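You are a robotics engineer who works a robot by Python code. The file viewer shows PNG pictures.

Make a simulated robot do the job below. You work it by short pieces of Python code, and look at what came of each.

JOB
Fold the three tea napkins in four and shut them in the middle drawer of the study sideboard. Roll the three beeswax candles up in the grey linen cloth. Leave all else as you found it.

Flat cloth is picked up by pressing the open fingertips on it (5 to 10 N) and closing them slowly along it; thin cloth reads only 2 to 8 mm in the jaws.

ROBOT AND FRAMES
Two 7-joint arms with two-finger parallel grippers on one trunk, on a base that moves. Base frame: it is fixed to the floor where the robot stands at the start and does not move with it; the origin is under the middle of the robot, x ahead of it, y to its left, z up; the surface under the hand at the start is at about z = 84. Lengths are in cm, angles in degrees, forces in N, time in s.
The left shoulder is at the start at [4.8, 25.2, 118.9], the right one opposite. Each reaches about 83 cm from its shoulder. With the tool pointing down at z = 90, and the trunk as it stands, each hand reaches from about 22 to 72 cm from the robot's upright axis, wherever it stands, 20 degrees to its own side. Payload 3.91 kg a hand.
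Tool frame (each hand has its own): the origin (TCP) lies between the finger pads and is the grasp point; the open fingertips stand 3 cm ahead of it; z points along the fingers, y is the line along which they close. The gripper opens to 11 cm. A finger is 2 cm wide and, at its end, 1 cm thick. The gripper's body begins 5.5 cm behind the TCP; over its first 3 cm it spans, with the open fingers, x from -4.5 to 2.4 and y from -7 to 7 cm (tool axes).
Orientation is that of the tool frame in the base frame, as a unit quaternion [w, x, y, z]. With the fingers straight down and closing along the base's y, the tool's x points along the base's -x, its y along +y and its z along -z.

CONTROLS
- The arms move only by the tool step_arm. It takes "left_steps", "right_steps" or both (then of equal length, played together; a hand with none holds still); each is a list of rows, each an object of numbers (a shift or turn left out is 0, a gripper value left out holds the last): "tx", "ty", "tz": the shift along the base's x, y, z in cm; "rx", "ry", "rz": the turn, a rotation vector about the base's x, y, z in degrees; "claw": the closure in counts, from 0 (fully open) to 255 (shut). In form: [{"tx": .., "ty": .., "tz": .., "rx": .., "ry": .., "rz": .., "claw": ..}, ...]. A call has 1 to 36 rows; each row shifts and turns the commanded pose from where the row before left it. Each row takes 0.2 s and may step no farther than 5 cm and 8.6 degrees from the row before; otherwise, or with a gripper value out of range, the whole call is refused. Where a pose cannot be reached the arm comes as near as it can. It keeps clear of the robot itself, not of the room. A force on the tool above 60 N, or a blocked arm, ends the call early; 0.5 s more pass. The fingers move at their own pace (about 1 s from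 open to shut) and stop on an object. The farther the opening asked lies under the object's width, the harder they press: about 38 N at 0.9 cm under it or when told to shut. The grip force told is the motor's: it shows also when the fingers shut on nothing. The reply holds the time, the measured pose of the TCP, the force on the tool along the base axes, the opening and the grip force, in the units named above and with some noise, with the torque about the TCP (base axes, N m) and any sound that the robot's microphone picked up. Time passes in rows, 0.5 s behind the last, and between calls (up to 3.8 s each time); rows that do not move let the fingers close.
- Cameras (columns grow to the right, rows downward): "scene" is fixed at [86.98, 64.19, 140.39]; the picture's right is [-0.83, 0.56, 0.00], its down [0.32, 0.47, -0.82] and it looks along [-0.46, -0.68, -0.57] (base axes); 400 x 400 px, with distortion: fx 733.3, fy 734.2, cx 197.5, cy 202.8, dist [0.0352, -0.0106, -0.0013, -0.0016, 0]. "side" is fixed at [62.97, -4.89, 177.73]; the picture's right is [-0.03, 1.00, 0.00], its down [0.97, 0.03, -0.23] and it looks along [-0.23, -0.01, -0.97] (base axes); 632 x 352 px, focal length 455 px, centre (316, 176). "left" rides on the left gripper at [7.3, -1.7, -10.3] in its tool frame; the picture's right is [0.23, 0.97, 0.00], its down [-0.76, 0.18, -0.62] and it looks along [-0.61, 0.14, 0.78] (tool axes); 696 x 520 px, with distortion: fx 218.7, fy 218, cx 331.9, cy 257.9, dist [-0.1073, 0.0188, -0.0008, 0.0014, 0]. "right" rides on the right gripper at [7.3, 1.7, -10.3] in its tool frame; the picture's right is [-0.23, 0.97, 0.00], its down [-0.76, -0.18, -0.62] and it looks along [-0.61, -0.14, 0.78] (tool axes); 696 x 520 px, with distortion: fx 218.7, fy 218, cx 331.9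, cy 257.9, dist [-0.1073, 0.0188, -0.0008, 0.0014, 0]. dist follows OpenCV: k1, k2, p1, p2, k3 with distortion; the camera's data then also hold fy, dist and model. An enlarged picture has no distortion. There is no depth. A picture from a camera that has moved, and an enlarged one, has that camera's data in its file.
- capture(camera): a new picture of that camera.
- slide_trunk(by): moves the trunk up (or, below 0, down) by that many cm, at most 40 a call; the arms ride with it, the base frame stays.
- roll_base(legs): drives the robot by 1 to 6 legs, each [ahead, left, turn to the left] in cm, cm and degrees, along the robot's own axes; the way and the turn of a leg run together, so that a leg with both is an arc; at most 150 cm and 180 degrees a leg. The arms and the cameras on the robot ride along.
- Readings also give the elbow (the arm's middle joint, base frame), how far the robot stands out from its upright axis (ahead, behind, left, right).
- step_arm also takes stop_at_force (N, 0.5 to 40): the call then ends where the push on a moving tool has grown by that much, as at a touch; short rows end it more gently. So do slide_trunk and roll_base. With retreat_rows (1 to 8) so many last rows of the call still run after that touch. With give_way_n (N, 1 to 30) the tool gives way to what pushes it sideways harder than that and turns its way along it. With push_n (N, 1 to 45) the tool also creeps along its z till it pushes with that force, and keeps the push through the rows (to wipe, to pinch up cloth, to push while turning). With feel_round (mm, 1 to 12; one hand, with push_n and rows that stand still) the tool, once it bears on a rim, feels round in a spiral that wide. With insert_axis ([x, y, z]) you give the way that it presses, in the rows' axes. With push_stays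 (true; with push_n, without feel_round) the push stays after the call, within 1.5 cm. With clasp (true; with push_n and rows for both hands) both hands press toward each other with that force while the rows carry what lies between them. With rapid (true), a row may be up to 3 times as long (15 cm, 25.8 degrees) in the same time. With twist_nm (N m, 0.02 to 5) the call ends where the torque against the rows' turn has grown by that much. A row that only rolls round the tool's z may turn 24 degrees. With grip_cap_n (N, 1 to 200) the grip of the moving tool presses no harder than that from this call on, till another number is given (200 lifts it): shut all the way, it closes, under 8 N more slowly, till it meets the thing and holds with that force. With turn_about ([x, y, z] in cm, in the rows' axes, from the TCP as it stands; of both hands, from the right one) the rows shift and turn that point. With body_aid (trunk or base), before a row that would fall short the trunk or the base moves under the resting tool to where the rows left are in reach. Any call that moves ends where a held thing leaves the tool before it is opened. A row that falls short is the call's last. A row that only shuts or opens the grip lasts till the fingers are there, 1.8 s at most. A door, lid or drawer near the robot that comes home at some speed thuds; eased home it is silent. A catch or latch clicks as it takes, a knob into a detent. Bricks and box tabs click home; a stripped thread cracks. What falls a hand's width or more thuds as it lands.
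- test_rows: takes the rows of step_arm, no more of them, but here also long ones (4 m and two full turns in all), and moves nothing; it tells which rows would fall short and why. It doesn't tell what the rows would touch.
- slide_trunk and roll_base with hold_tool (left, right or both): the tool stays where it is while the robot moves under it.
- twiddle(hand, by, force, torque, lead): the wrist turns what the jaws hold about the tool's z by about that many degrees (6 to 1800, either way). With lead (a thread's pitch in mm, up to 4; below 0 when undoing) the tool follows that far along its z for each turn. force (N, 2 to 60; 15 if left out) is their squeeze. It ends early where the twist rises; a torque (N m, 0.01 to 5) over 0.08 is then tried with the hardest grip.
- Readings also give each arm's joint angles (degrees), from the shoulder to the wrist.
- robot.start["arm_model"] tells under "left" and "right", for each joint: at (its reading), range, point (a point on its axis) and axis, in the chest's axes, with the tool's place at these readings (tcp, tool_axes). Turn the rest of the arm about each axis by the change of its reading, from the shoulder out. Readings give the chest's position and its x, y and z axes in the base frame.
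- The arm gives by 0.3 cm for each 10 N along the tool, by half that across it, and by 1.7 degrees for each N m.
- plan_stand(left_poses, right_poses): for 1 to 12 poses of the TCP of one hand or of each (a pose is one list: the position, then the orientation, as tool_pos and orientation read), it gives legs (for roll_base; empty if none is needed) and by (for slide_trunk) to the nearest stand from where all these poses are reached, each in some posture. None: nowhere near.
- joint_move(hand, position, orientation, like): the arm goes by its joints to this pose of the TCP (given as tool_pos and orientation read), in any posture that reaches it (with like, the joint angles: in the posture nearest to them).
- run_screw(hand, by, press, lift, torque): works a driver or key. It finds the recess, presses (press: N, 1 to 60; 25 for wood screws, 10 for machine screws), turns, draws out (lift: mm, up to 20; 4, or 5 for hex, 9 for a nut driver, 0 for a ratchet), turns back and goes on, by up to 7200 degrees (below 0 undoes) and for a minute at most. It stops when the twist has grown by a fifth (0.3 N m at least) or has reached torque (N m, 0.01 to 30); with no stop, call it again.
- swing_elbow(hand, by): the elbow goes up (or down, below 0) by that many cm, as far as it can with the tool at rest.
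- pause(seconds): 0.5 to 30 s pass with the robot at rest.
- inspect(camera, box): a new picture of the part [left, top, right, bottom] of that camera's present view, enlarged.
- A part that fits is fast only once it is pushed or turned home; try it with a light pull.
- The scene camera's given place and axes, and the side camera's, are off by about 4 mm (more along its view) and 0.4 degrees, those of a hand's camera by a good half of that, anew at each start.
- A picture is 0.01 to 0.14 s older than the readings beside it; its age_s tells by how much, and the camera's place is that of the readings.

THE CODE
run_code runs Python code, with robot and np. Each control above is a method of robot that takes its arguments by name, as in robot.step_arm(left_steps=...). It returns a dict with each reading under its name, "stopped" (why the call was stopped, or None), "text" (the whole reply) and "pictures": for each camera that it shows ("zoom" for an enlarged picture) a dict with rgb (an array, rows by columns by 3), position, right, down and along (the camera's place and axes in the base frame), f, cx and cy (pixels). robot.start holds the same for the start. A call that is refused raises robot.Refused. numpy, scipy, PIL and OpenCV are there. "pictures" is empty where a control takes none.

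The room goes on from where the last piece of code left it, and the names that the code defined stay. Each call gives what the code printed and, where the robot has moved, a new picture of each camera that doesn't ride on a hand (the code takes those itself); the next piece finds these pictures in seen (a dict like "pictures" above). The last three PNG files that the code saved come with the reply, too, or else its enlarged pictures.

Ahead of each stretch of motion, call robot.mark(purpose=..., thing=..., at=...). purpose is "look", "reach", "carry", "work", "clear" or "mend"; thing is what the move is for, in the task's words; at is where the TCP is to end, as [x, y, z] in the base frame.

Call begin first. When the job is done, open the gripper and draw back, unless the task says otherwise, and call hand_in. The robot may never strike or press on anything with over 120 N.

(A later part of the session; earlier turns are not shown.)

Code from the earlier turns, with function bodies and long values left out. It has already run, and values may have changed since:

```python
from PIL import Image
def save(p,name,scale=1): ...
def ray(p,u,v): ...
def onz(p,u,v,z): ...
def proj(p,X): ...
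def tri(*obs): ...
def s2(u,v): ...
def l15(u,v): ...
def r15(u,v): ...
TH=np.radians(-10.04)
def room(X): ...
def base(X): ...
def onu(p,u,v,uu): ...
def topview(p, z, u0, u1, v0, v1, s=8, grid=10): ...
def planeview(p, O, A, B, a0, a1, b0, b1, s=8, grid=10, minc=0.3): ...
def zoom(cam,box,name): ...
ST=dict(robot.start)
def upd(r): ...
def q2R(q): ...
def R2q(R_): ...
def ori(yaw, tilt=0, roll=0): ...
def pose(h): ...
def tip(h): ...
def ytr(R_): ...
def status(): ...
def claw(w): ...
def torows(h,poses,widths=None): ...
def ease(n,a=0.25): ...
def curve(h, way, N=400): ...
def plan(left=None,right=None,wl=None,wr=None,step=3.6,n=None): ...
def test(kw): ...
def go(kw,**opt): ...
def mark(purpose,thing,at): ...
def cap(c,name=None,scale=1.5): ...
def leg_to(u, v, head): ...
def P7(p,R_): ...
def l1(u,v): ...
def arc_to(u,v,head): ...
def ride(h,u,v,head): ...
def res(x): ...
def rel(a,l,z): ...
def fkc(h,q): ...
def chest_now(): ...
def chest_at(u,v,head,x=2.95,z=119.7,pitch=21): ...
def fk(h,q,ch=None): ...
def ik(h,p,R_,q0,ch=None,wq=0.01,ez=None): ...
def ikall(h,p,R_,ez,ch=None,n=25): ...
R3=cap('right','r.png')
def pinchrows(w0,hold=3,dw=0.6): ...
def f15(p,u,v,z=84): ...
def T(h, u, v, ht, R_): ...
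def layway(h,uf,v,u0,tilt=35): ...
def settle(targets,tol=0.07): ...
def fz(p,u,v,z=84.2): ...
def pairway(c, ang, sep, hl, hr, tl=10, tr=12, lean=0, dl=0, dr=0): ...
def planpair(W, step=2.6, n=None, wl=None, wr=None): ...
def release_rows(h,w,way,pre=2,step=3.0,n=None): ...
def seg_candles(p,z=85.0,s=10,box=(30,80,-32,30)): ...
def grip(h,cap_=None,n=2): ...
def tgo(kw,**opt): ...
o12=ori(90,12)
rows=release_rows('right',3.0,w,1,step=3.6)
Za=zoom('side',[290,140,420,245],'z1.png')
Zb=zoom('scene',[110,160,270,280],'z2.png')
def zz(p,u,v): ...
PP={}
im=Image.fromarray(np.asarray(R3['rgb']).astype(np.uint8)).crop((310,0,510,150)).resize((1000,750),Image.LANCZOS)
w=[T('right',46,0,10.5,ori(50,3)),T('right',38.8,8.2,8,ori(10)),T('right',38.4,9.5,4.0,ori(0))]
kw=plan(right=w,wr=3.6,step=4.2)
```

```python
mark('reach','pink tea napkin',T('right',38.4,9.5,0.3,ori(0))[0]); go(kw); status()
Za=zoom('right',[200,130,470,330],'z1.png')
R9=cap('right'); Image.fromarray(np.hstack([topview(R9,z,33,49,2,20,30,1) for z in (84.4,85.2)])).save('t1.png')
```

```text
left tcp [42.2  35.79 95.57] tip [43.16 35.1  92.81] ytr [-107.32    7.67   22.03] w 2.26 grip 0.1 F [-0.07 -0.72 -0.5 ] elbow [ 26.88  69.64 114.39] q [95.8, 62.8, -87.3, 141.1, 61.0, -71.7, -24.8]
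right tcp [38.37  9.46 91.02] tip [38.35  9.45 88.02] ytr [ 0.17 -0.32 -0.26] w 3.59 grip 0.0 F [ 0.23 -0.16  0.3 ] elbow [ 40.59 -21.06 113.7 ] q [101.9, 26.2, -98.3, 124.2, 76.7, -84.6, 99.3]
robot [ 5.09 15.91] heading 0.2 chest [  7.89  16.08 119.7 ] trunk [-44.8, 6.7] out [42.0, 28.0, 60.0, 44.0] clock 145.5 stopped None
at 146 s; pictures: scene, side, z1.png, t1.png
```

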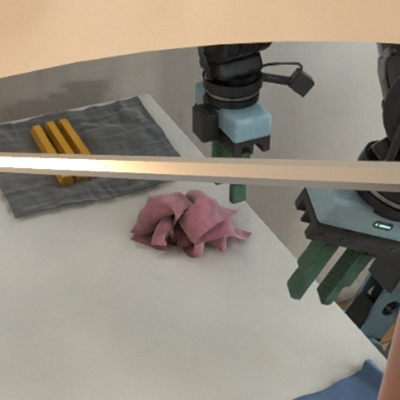

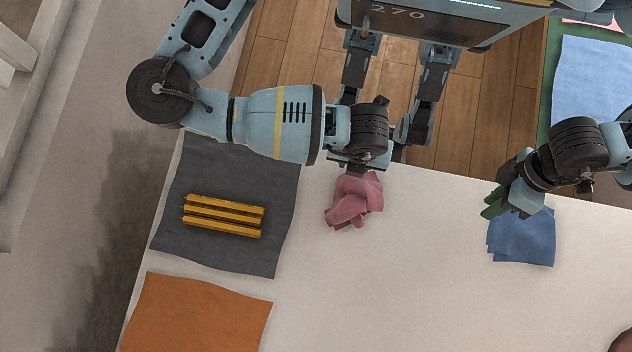

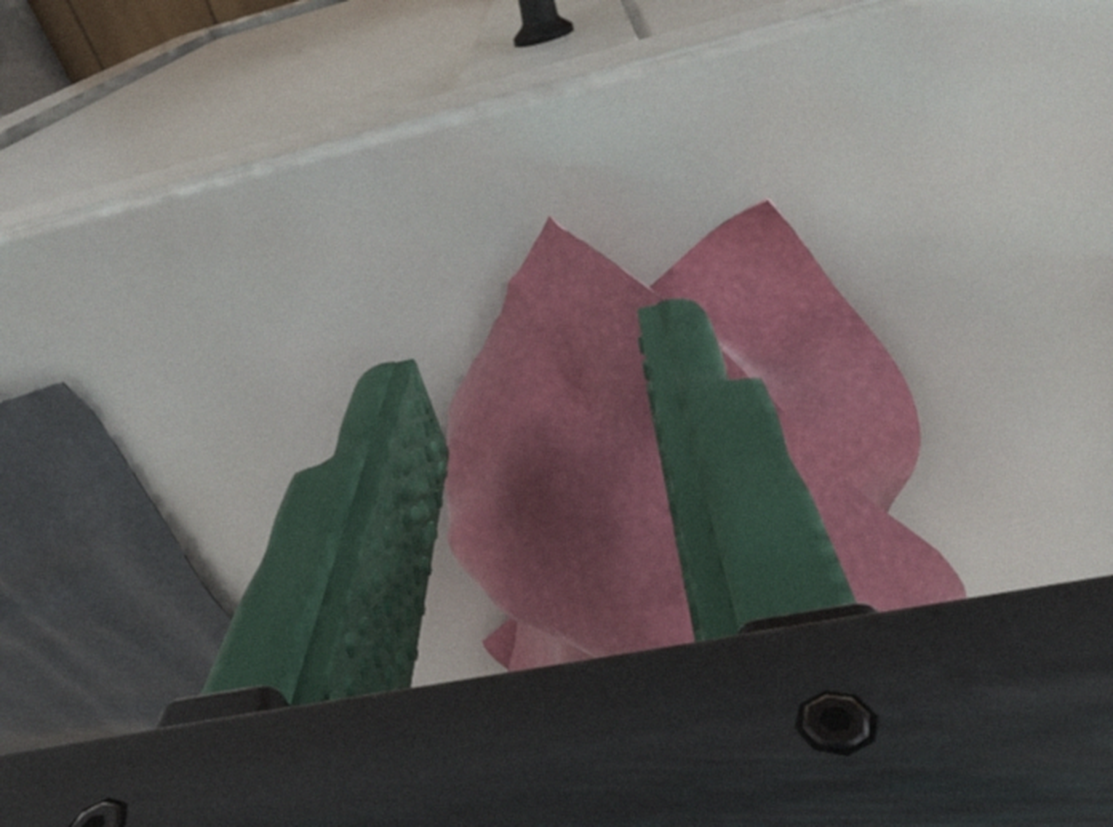

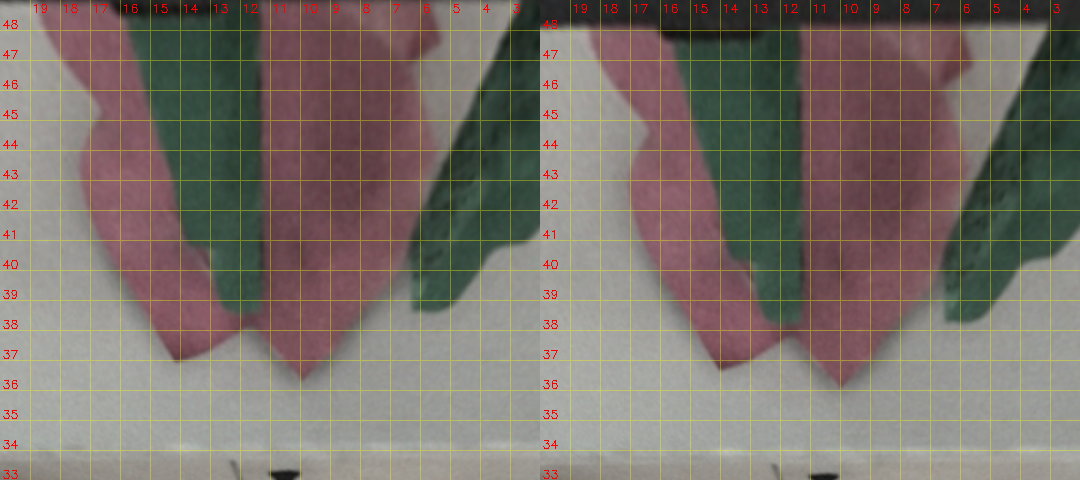

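```python
w=[T('right',37.2,9.8,2.0,ori(4)),T('right',37.0,9.85,0.3,ori(5))]
go(plan(right=w,wr=3.1,n=4),stop_at_force=4); print(tip('right'),room(ST['right_wrist_force']))
Za=zoom('right',[260,150,410,265],'z1.png')
mark('work','pink tea napkin',pose('right')[0])
r=upd(robot.step_arm(right_steps=[dict(tx=0.),dict(claw=claw(2.2)),dict(claw=claw(1.3)),dict(claw=255)],push_n=3)); status()
Zb=zoom('right',[260,150,410,265],'z2.png')
```

```text
[37.03  9.92 84.43] [0.1  0.02 0.  ]
left tcp [42.19 35.79 95.56] tip [43.15 35.1  92.8 ] ytr [-107.32    7.67   22.03] w 2.26 grip 0.2 F [ 0.01 -0.61 -0.4 ] elbow [ 26.86  69.64 114.4 ] q [95.7, 62.8, -87.3, 141.0, 61.0, -71.7, -24.8]
right tcp [37.06  9.88 87.13] tip [37.06  9.89 84.13] ytr [ 4.88 -0.01  0.23] w 0.11 grip 38.2 F [ 0.05 -0.3   3.1 ] elbow [ 40.45 -20.36 111.69] q [98.7, 24.9, -103.0, 123.7, 70.5, -81.2, 96.8]
robot [ 5.09 15.91] heading 0.2 chest [  7.87  16.09 119.72] trunk [-44.8, 6.7] out [42.0, 28.0, 60.0, 43.0] clock 149.4 stopped None
at 150 s; pictures: scene, side, z1.png, z2.png
```

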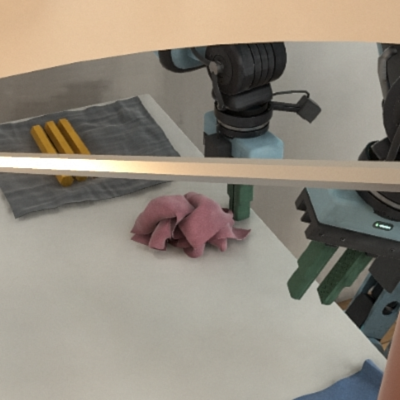

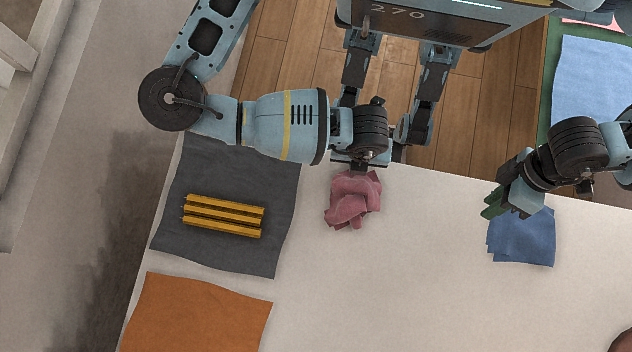

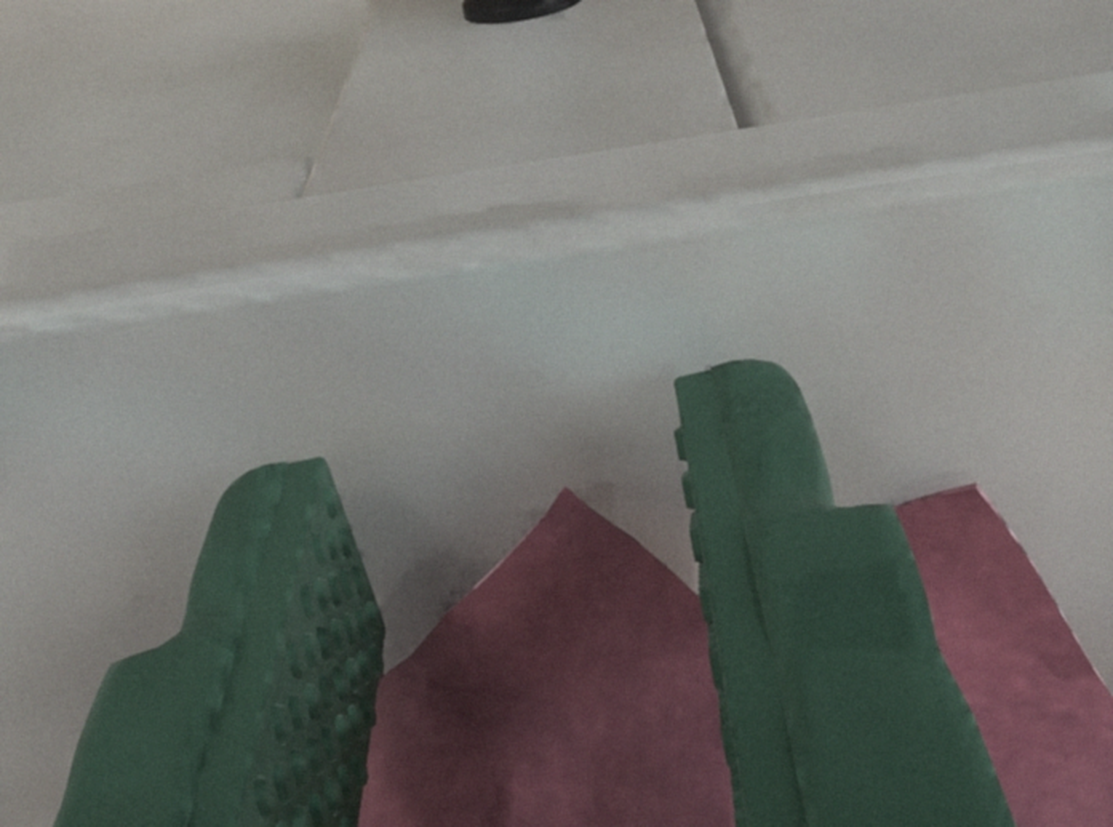

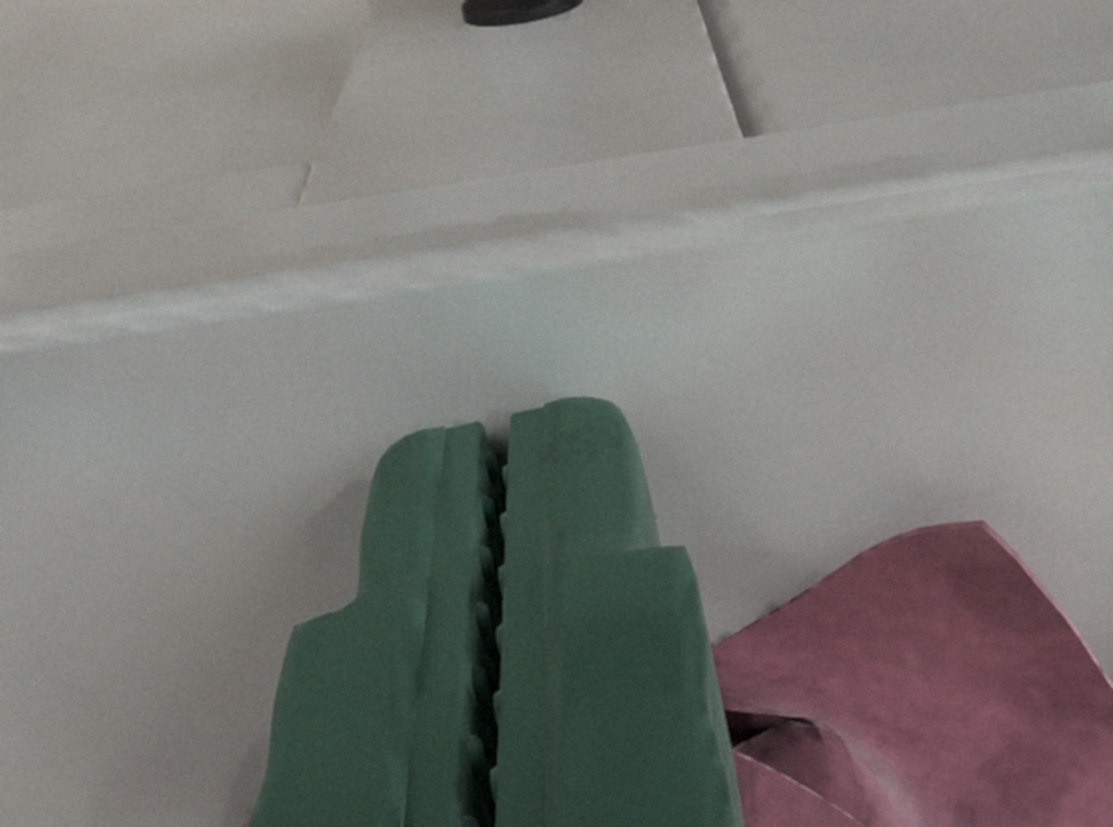

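```python
W=[(T('left',42.0,32,9,ori(-92,6,16)),T('right',37.6,9.4,3.5,ori(8))),(T('left',40,28,8.5,ori(-68,4,9)),T('right',39.5,5.5,8.5,ori(40))),(T('left',38.5,25,8,ori(-45,2,3)),T('right',41,1.0,11,ori(75)))]
mark('work','pink tea napkin',W[-1][1][0]); tgo(planpair(W,step=3.4,wl=3.2)); status()
Za=zoom('side',[270,130,430,250],'z1.png'); Zb=zoom('scene',[110,130,300,290],'z2.png'); L9=cap('left','l.png')
```

```text
left tcp [38.36 24.97 94.75] tip [38.55 25.   91.76] ytr [-45.09   2.1    2.91] w 3.15 grip 0.0 F [ 0.   0.  -0.4] elbow [ 38.53  55.37 109.69] q [92.3, 29.8, -82.4, 130.1, 73.0, -100.0, 52.4]
right tcp [41.03  0.99 97.92] tip [41.03  1.   94.92] ytr [75.04  0.16  0.04] w 0.07 grip 38.3 F [0.08 0.12 0.1 ] elbow [ 36.3  -29.42 119.48] q [112.7, 42.9, -96.1, 129.5, 87.9, -85.2, 11.8]
robot [ 5.09 15.91] heading 0.2 chest [  7.9   16.09 119.7 ] trunk [-44.8, 6.7] out [42.0, 28.0, 46.0, 52.0] clock 153.2 stopped None
at 153 s; pictures: scene, side, z1.png, z2.png, l.png
```

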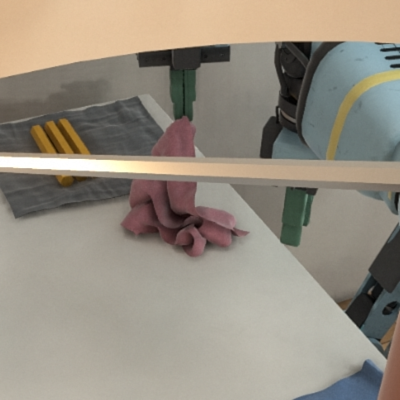

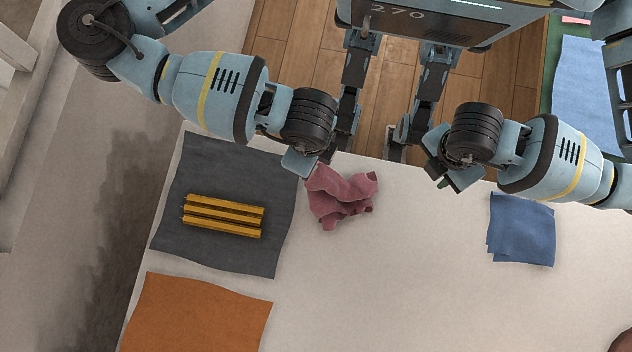

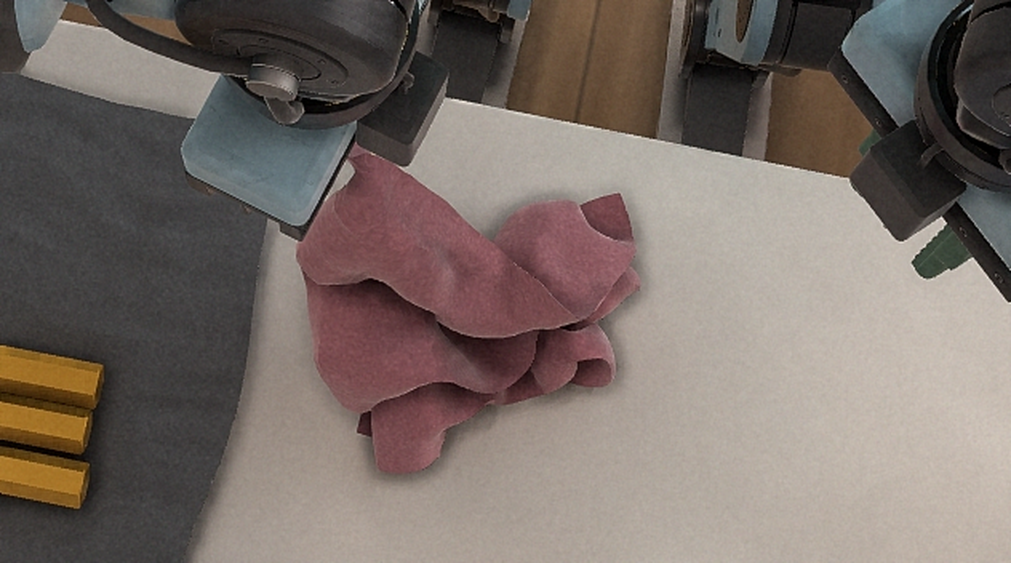

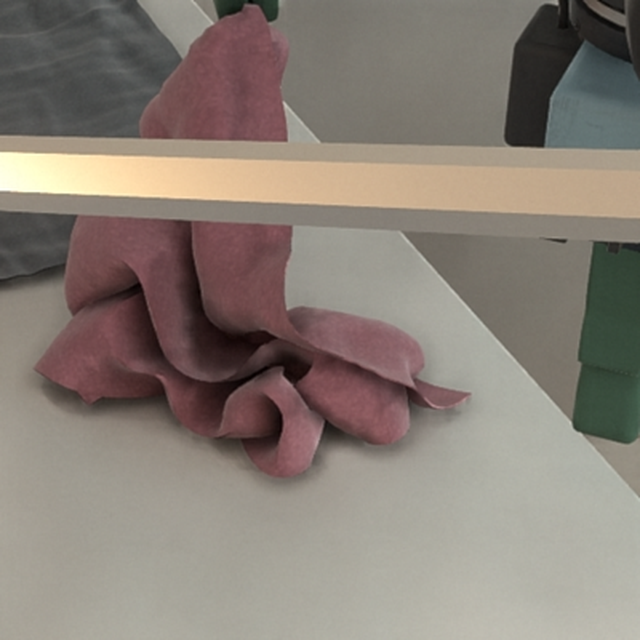

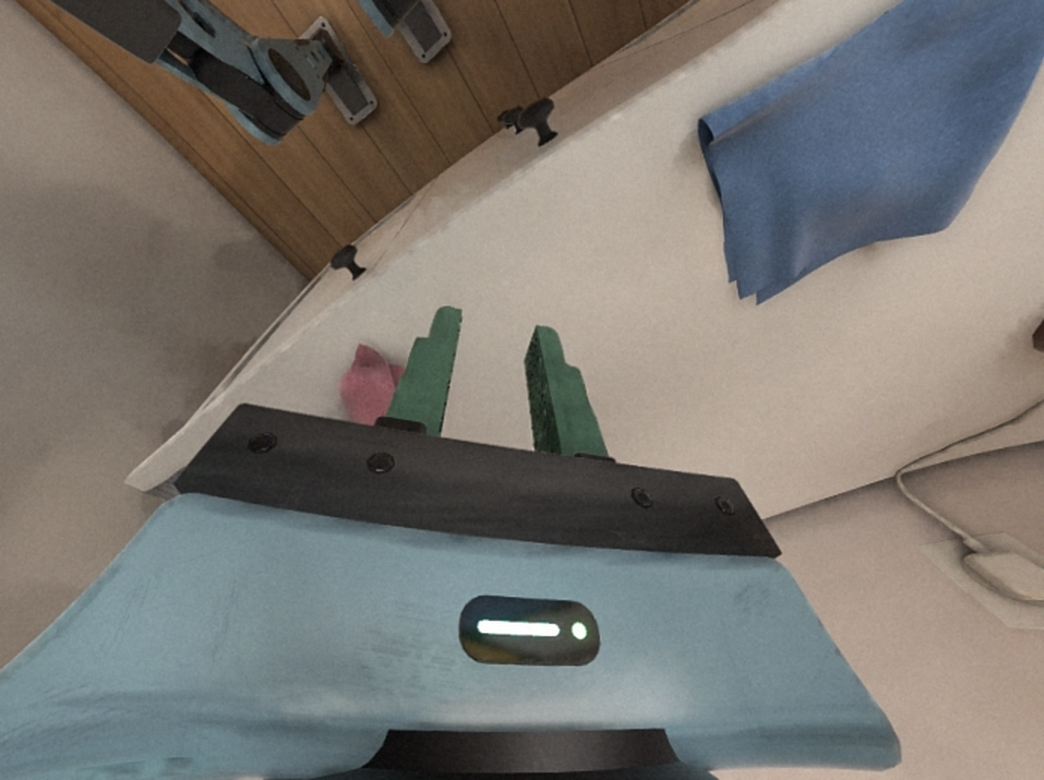

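```python
X,e=tri(zz(Za,619,194),zz(Zb,470,394)); print(room(X),e, f15(L9,359,345,84.4))
w=[T('left',38.0,17.5,6.8,ori(-25)),T('left',37.8,13.5,4.0,ori(-14))]
mark('reach','pink tea napkin',T('left',38,13.4,0.2,ori(-14))[0]); tgo(plan(left=w,step=3.6)); status()
Zc=zoom('left',[220,130,460,310],'z1.png')
L9=cap('left'); Image.fromarray(np.hstack([topview(L9,z,33,49,4,22,30,1) for z in (84.1,84.8)])).save('t1.png')
```

```text
[37.94 13.61 83.88] [0.04, 0.04] [37.68 13.82 84.4 ]
left tcp [37.73 13.52 90.64] tip [37.72 13.54 87.64] ytr [-13.73  -0.18   0.31] w 3.15 grip 0.2 F [ 0.07 -0.39  0.3 ] elbow [ 40.64  43.96 106.8 ] q [89.3, 9.6, -87.0, 112.3, 70.0, -97.6, 86.9]
right tcp [40.94  0.99 97.91] tip [40.94  1.   94.91] ytr [74.97  0.16  0.04] w 0.07 grip 37.6 F [ 0.33 -0.14  0.  ] elbow [ 36.28 -29.4  119.92] q [113.8, 42.8, -97.2, 129.7, 88.2, -84.4, 12.0]
robot [ 5.09 15.91] heading 0.2 chest [  7.9   16.09 119.68] trunk [-44.8, 6.7] out [43.0, 28.0, 34.0, 52.0] clock 155.3 stopped None
at 155 s; pictures: scene, side, z1.png, t1.png
```

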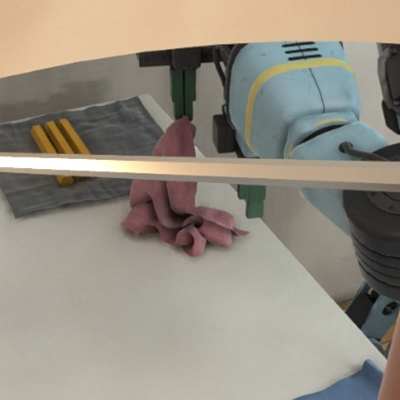

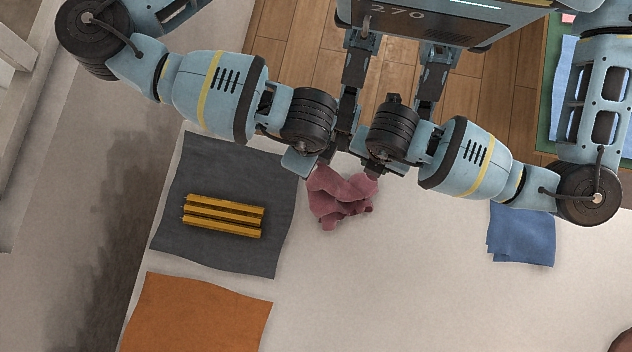

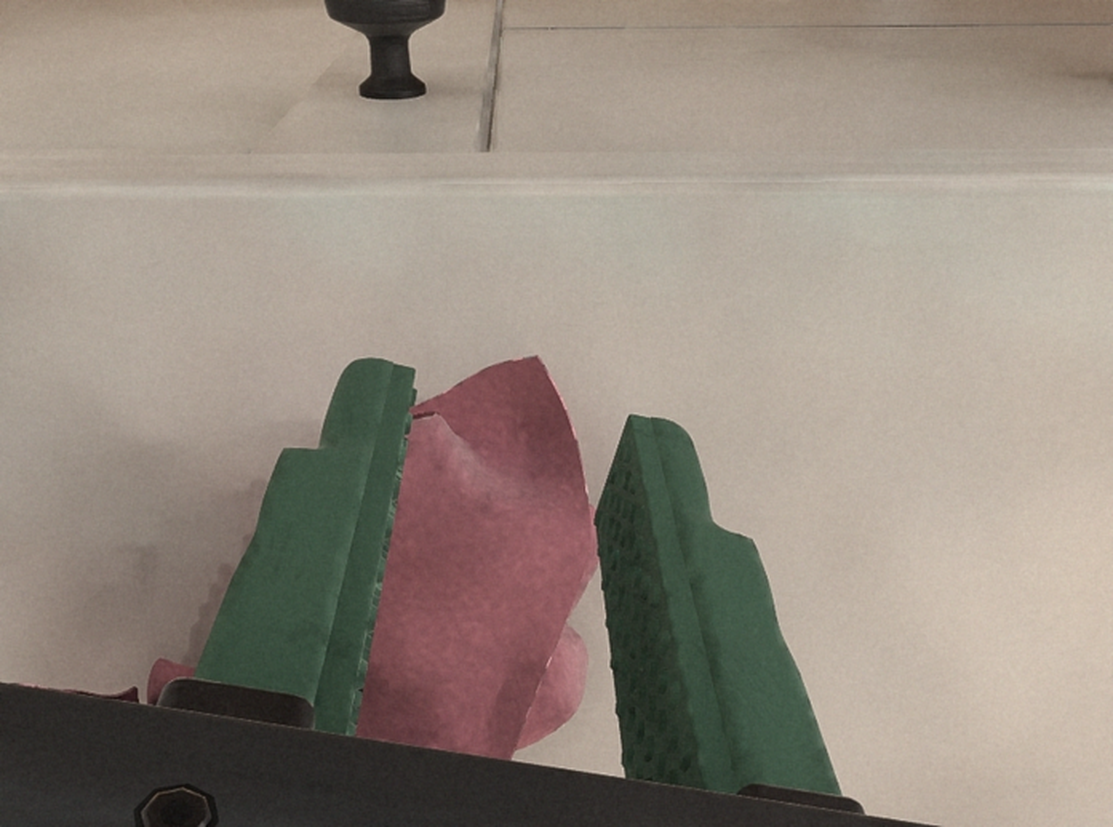

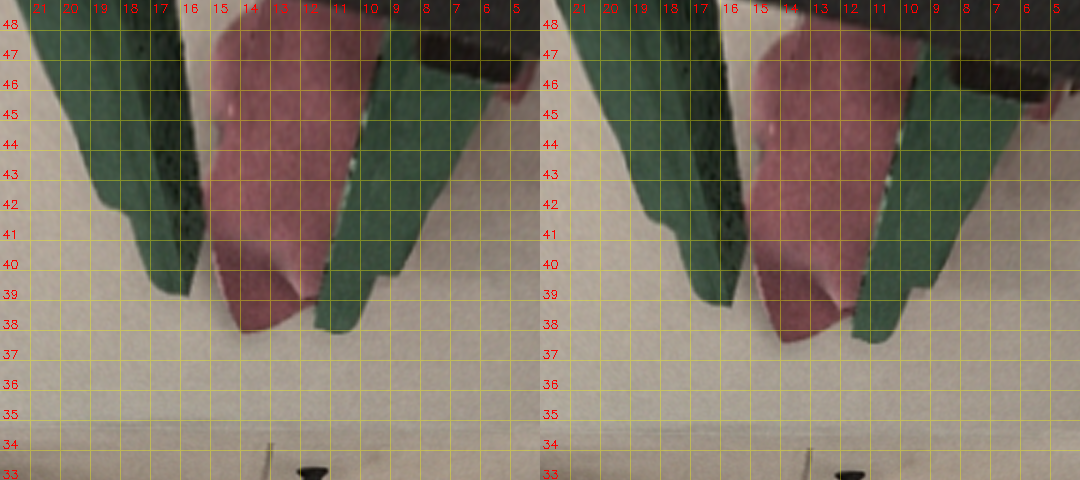

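```python
w=[T('left',38.1,13.75,2.0,ori(-22)),T('left',38.2,13.75,0.3,ori(-24))]
tgo(plan(left=w,n=4),stop_at_force=4); print(tip('left'),room(ST['left_wrist_force']))
Za=zoom('left',[260,150,410,265],'z1.png')
mark('work','pink tea napkin',pose('left')[0])
r=upd(robot.step_arm(left_steps=[dict(tx=0.),dict(claw=claw(2.2)),dict(claw=claw(1.3)),dict(claw=255)],push_n=3)); status()
Zb=zoom('left',[260,150,410,265],'z2.png')
```

```text
[38.23 13.69 84.03] [ 0.12 -0.08  0.2 ]
left tcp [38.24 13.69 86.66] tip [38.24 13.67 83.66] ytr [-24.15   0.07  -0.22] w 0.0 grip 29.6 F [0.47 0.19 3.7 ] elbow [ 40.05  44.55 105.39] q [87.0, 10.6, -91.0, 109.6, 65.9, -92.5, 74.2]
right tcp [40.94  0.98 97.89] tip [40.94  0.99 94.89] ytr [74.97  0.16  0.04] w 0.07 grip 37.9 F [ 0.21 -0.06  0.  ] elbow [ 36.28 -29.4  119.92] q [113.8, 42.9, -97.2, 129.7, 88.1, -84.4, 12.0]
robot [ 5.09 15.91] heading 0.2 chest [  7.89  16.09 119.69] trunk [-44.8, 6.7] out [42.0, 28.0, 34.0, 52.0] clock 159.1 stopped None
at 159 s; pictures: scene, side, z1.png, z2.png
```

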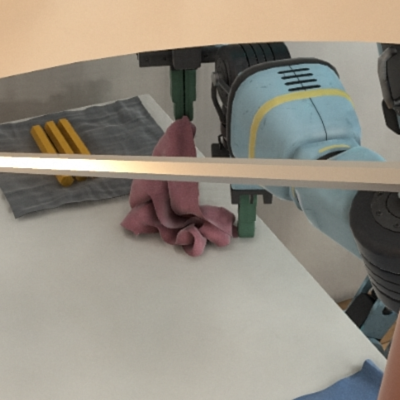

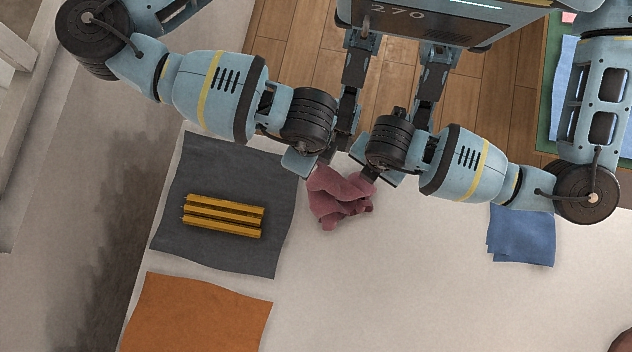

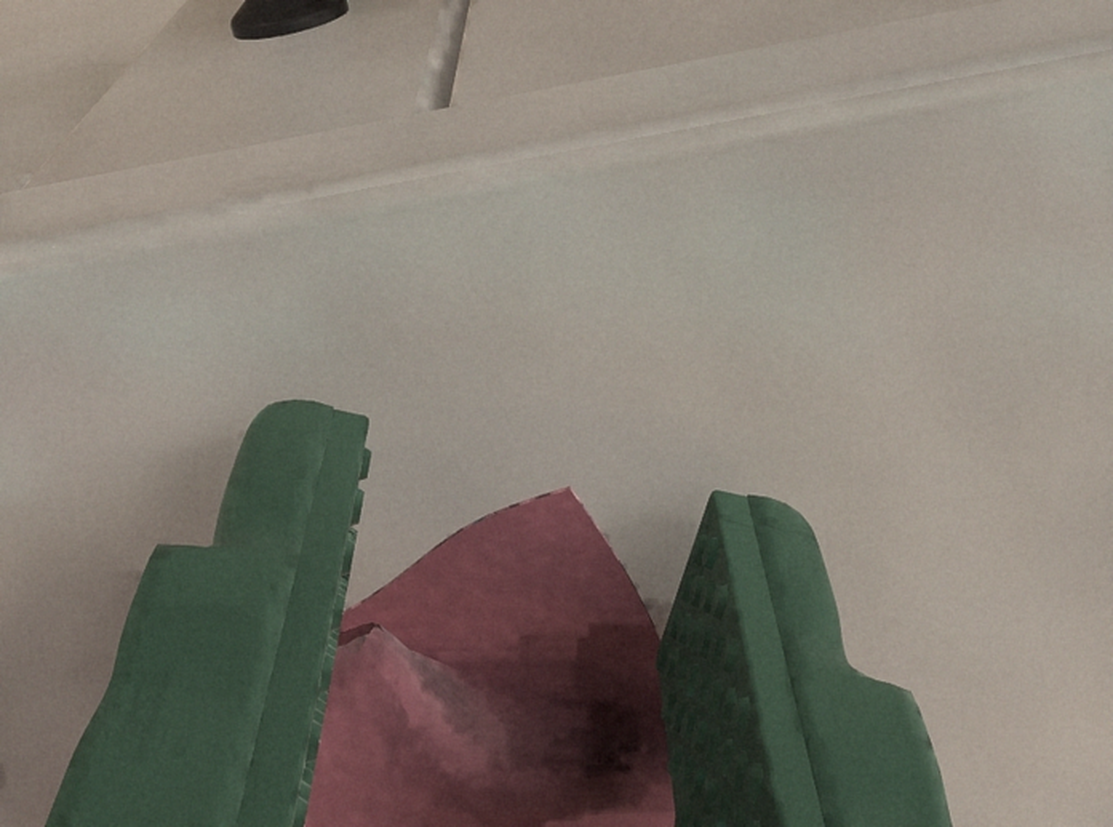

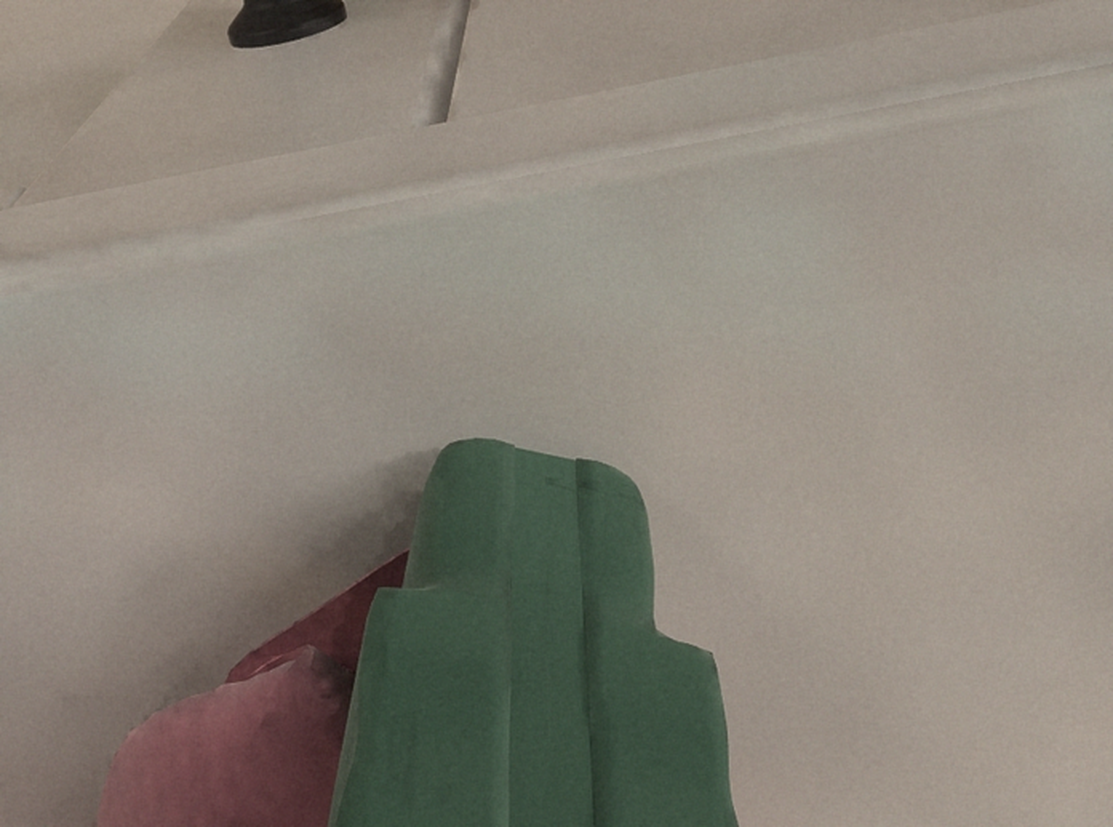

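```python
w=[T('left',38.0,13.9,3.0,ori(-24))]
mark('work','pink tea napkin',w[-1][0]); tgo(plan(left=w,n=3)); status()
Za=zoom('left',[240,140,430,285],'z1.png'); Zb=zoom('scene',[170,170,280,280],'z2.png'); Zc=zoom('side',[330,150,410,220],'z3.png')
```

```text
left tcp [37.95 13.95 89.55] tip [37.95 13.94 86.55] ytr [-24.15   0.07  -0.22] w 0.0 grip 29.7 F [ 0.28 -0.46 -0.3 ] elbow [ 40.53  44.77 106.62] q [88.9, 10.9, -88.3, 112.4, 68.9, -95.5, 75.8]
right tcp [40.95  0.97 97.9 ] tip [40.95  0.98 94.9 ] ytr [74.97  0.16  0.04] w 0.07 grip 37.8 F [ 0.12 -0.08  0.  ] elbow [ 36.28 -29.4  119.92] q [113.8, 42.9, -97.2, 129.7, 88.2, -84.4, 12.0]
robot [ 5.09 15.91] heading 0.2 chest [  7.9   16.08 119.68] trunk [-44.8, 6.7] out [43.0, 28.0, 34.0, 52.0] clock 160.1 stopped None
at 160 s; pictures: scene, side, z1.png, z2.png, z3.png
```

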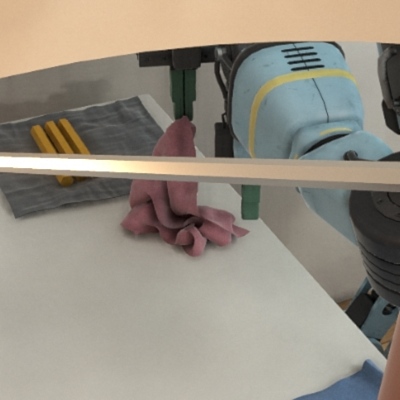

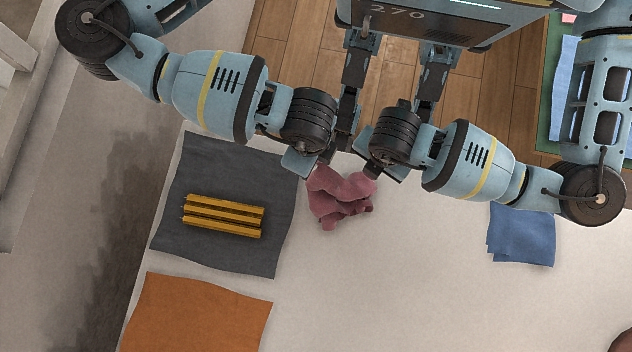

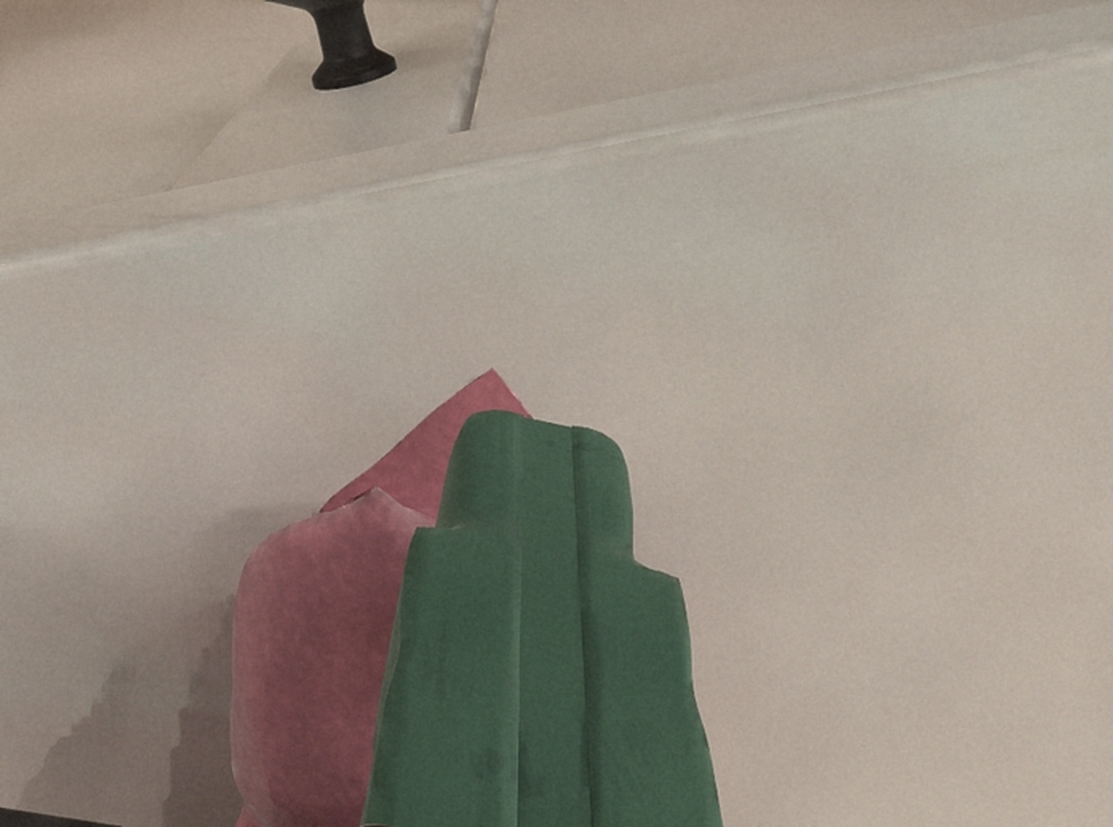

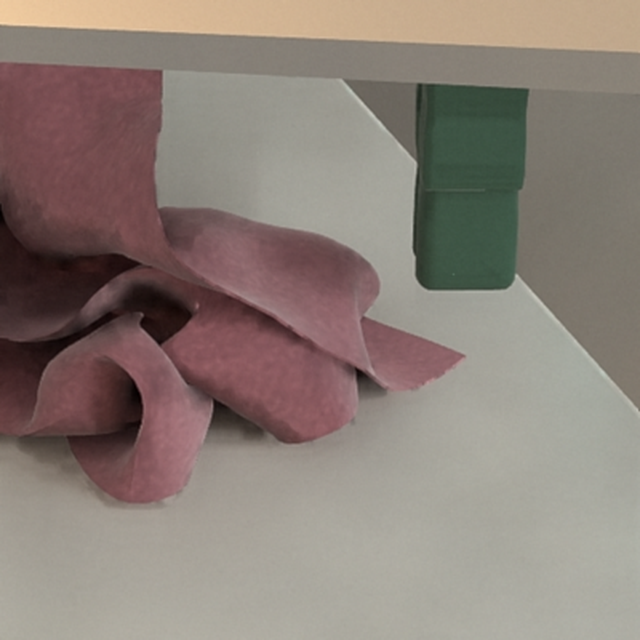

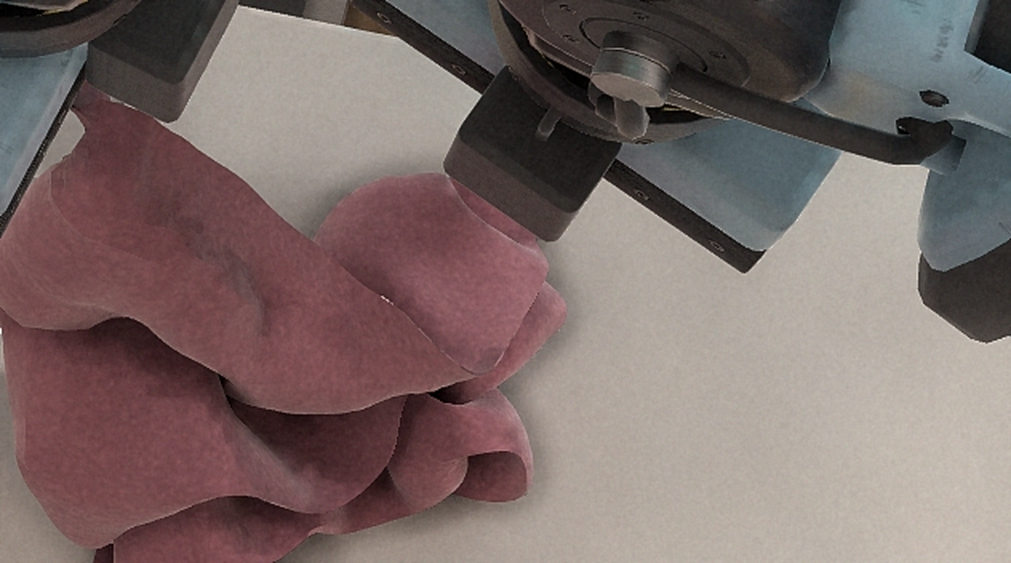

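```python
c0=fz(Za,492,370,83.9); c1=fz(Za,320,512,83.9); c2=fz(Za,533,418,83.9); pa=[fz(Za,375,488,z) for z in (84.5,85.3)]
print(c0,c1,c2,pa)
d1=(c1-c0)[:2]/np.linalg.norm((c1-c0)[:2]); d2=(c2-c0)[:2]/np.linalg.norm((c2-c0)[:2]); dg=(d1+d2)/np.linalg.norm(d1+d2); ang=np.degrees(np.arctan2(dg[1],dg[0])); print(d1,d2,ang)
X,e=tri(zz(Za,375,488),zz(Zb,362,318)); print(room(X),e)
```

```text
[37.49 13.35 83.9 ] [39.26 10.23 83.9 ] [38.33 13.78 83.9 ] [array([38.7 , 11.35, 84.5 ]), array([38.28, 11.56, 85.3 ])]
[ 0.49 -0.87] [0.89 0.45] -16.752591140795047
[39.16 11.1  83.67] [0.03, 0.03]
at 160 s; pictures: none, as the robot has not moved
```

```python
def pinchrows(w0,hold=2,dw=0.75):
    n=max(1,int(round((w0-1.3)/dw)))
    return [dict(tx=0.) for _ in range(hold)]+[dict(claw=claw(w)) for w in np.linspace(w0,1.3,n+1)[1:]]+[dict(claw=claw(0.72)),dict(claw=255)]
c=c0[:2]+dg*2.0
w=[T('left',c[0]-0.3,c[1]+0.3,2.9,ori(-20)),T('left',c[0],c[1]+0.1,0.6,ori(-17))]
mark('mend','pink tea napkin',w[-1][0]); tgo(plan(left=w,wl=3.2,n=5),stop_at_force=4); print(tip('left'),ST['left_width'])
Za=zoom('left',[240,140,430,285],'z1.png')
r=upd(robot.step_arm(left_steps=pinchrows(3.2),push_n=7)); status()
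Zb=zoom('left',[240,140,430,285],'z2.png'); Zc=zoom('scene',[170,170,280,280],'z3.png')
```

```text
[39.44 12.86 84.26] 3.18
left tcp [39.41 12.82 86.84] tip [39.41 12.81 83.84] ytr [-16.89   0.14  -0.08] w 0.18 grip 38.0 F [-0.99 -1.29  6.8 ] elbow [ 39.99  43.73 105.01] q [86.2, 9.2, -89.2, 106.5, 65.4, -93.6, 79.3]
right tcp [40.91  0.98 97.9 ] tip [40.91  0.98 94.9 ] ytr [74.97  0.16  0.04] w 0.07 grip 37.9 F [0. 0. 0.] elbow [ 36.28 -29.4  119.92] q [113.8, 42.9, -97.2, 129.7, 88.2, -84.4, 12.0]
robot [ 5.09 15.91] heading 0.2 chest [  7.86  16.09 119.68] trunk [-44.8, 6.7] out [43.0, 28.0, 33.0, 52.0] clock 164.6 stopped None
at 165 s; pictures: scene, side, z1.png, z2.png, z3.png
```

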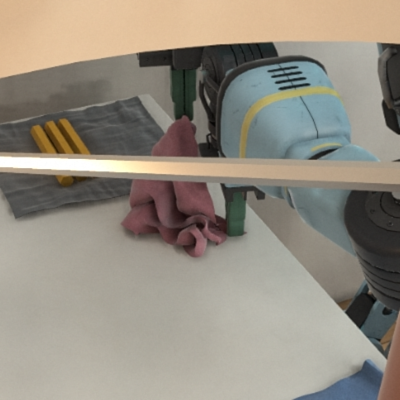

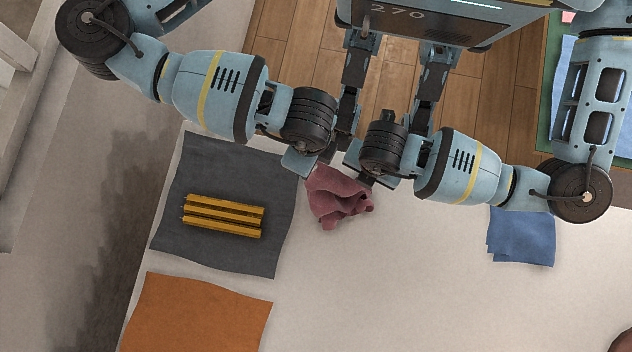

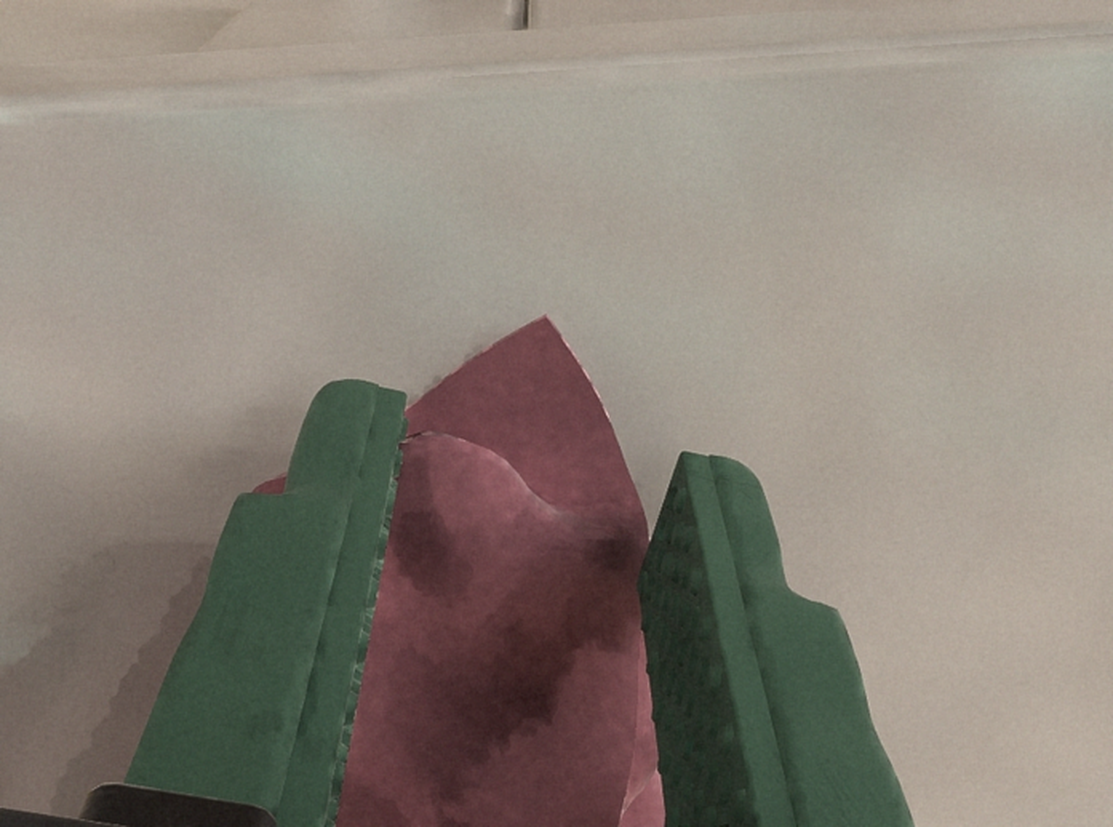

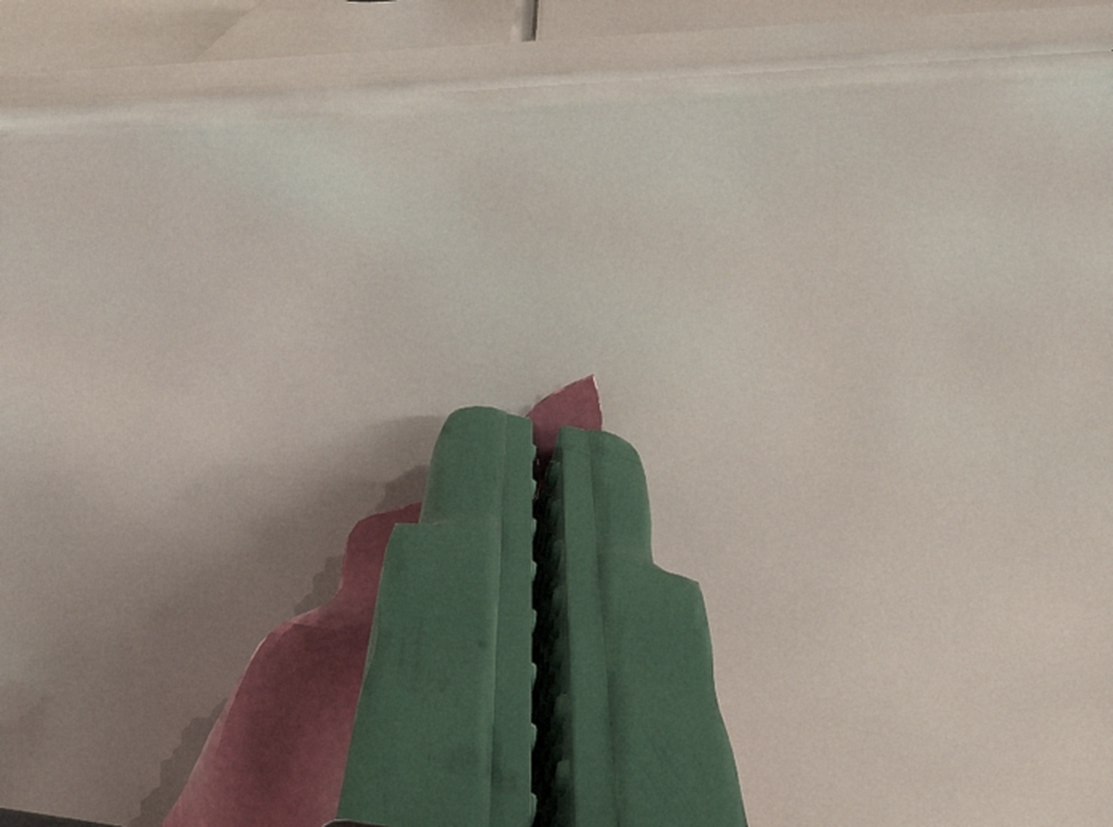

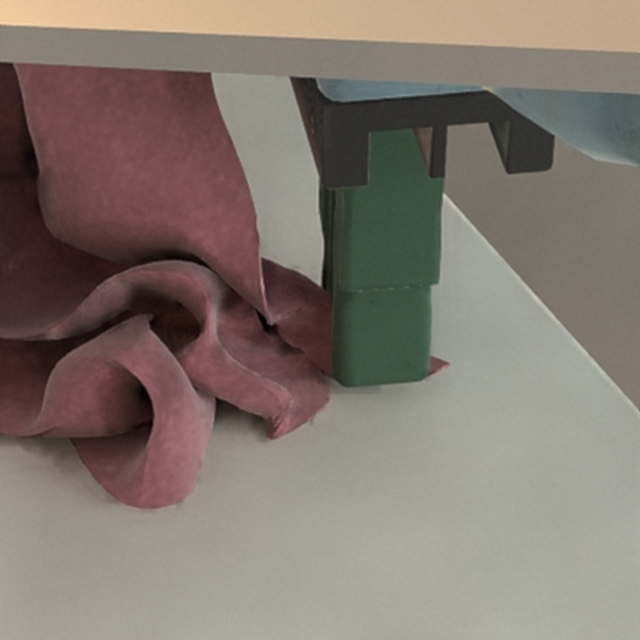

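```python
W=[(T('left',39.8,14.0,4,ori(-22)),T('right',41.3,1.2,13,ori(78))),(T('left',43,20.5,14,ori(-58)),T('right',44,2.6,19,ori(84))),(T('left',47,25,23,ori(-82)),T('right',47.5,4,25,ori(88))),(T('left',50,26.7,29,ori(-90)),T('right',50,4.7,29,ori(90)))]
mark('work','pink tea napkin',W[-1][1][0]); tgo(planpair(W,step=3.6)); status()
L9=cap('left','l.png'); R9=cap('right','r.png')
```

```text
left tcp [ 49.98  26.62 115.55] tip [ 49.98  26.63 112.55] ytr [-89.94  -0.16  -0.01] w 0.18 grip 38.3 F [ 0.41 -5.21 -0.2 ] elbow [ 39.07  54.66 127.71] q [126.9, 28.5, -83.2, 100.3, 106.6, -101.4, -15.8]
right tcp [ 49.99   4.84 116.11] tip [ 49.99   4.85 113.11] ytr [90.22  0.24  0.1 ] w 0.11 grip 38.1 F [-0.05  4.87  0.  ] elbow [ 38.72 -23.1  128.31] q [128.4, 30.1, -84.3, 100.7, 108.0, -101.0, -16.9]
robot [ 5.09 15.91] heading 0.2 chest [  7.91  16.08 119.67] trunk [-44.8, 6.7] out [51.0, 28.0, 45.0, 46.0] clock 168.2 stopped None
at 169 s; pictures: scene, side, l.png, r.png
```

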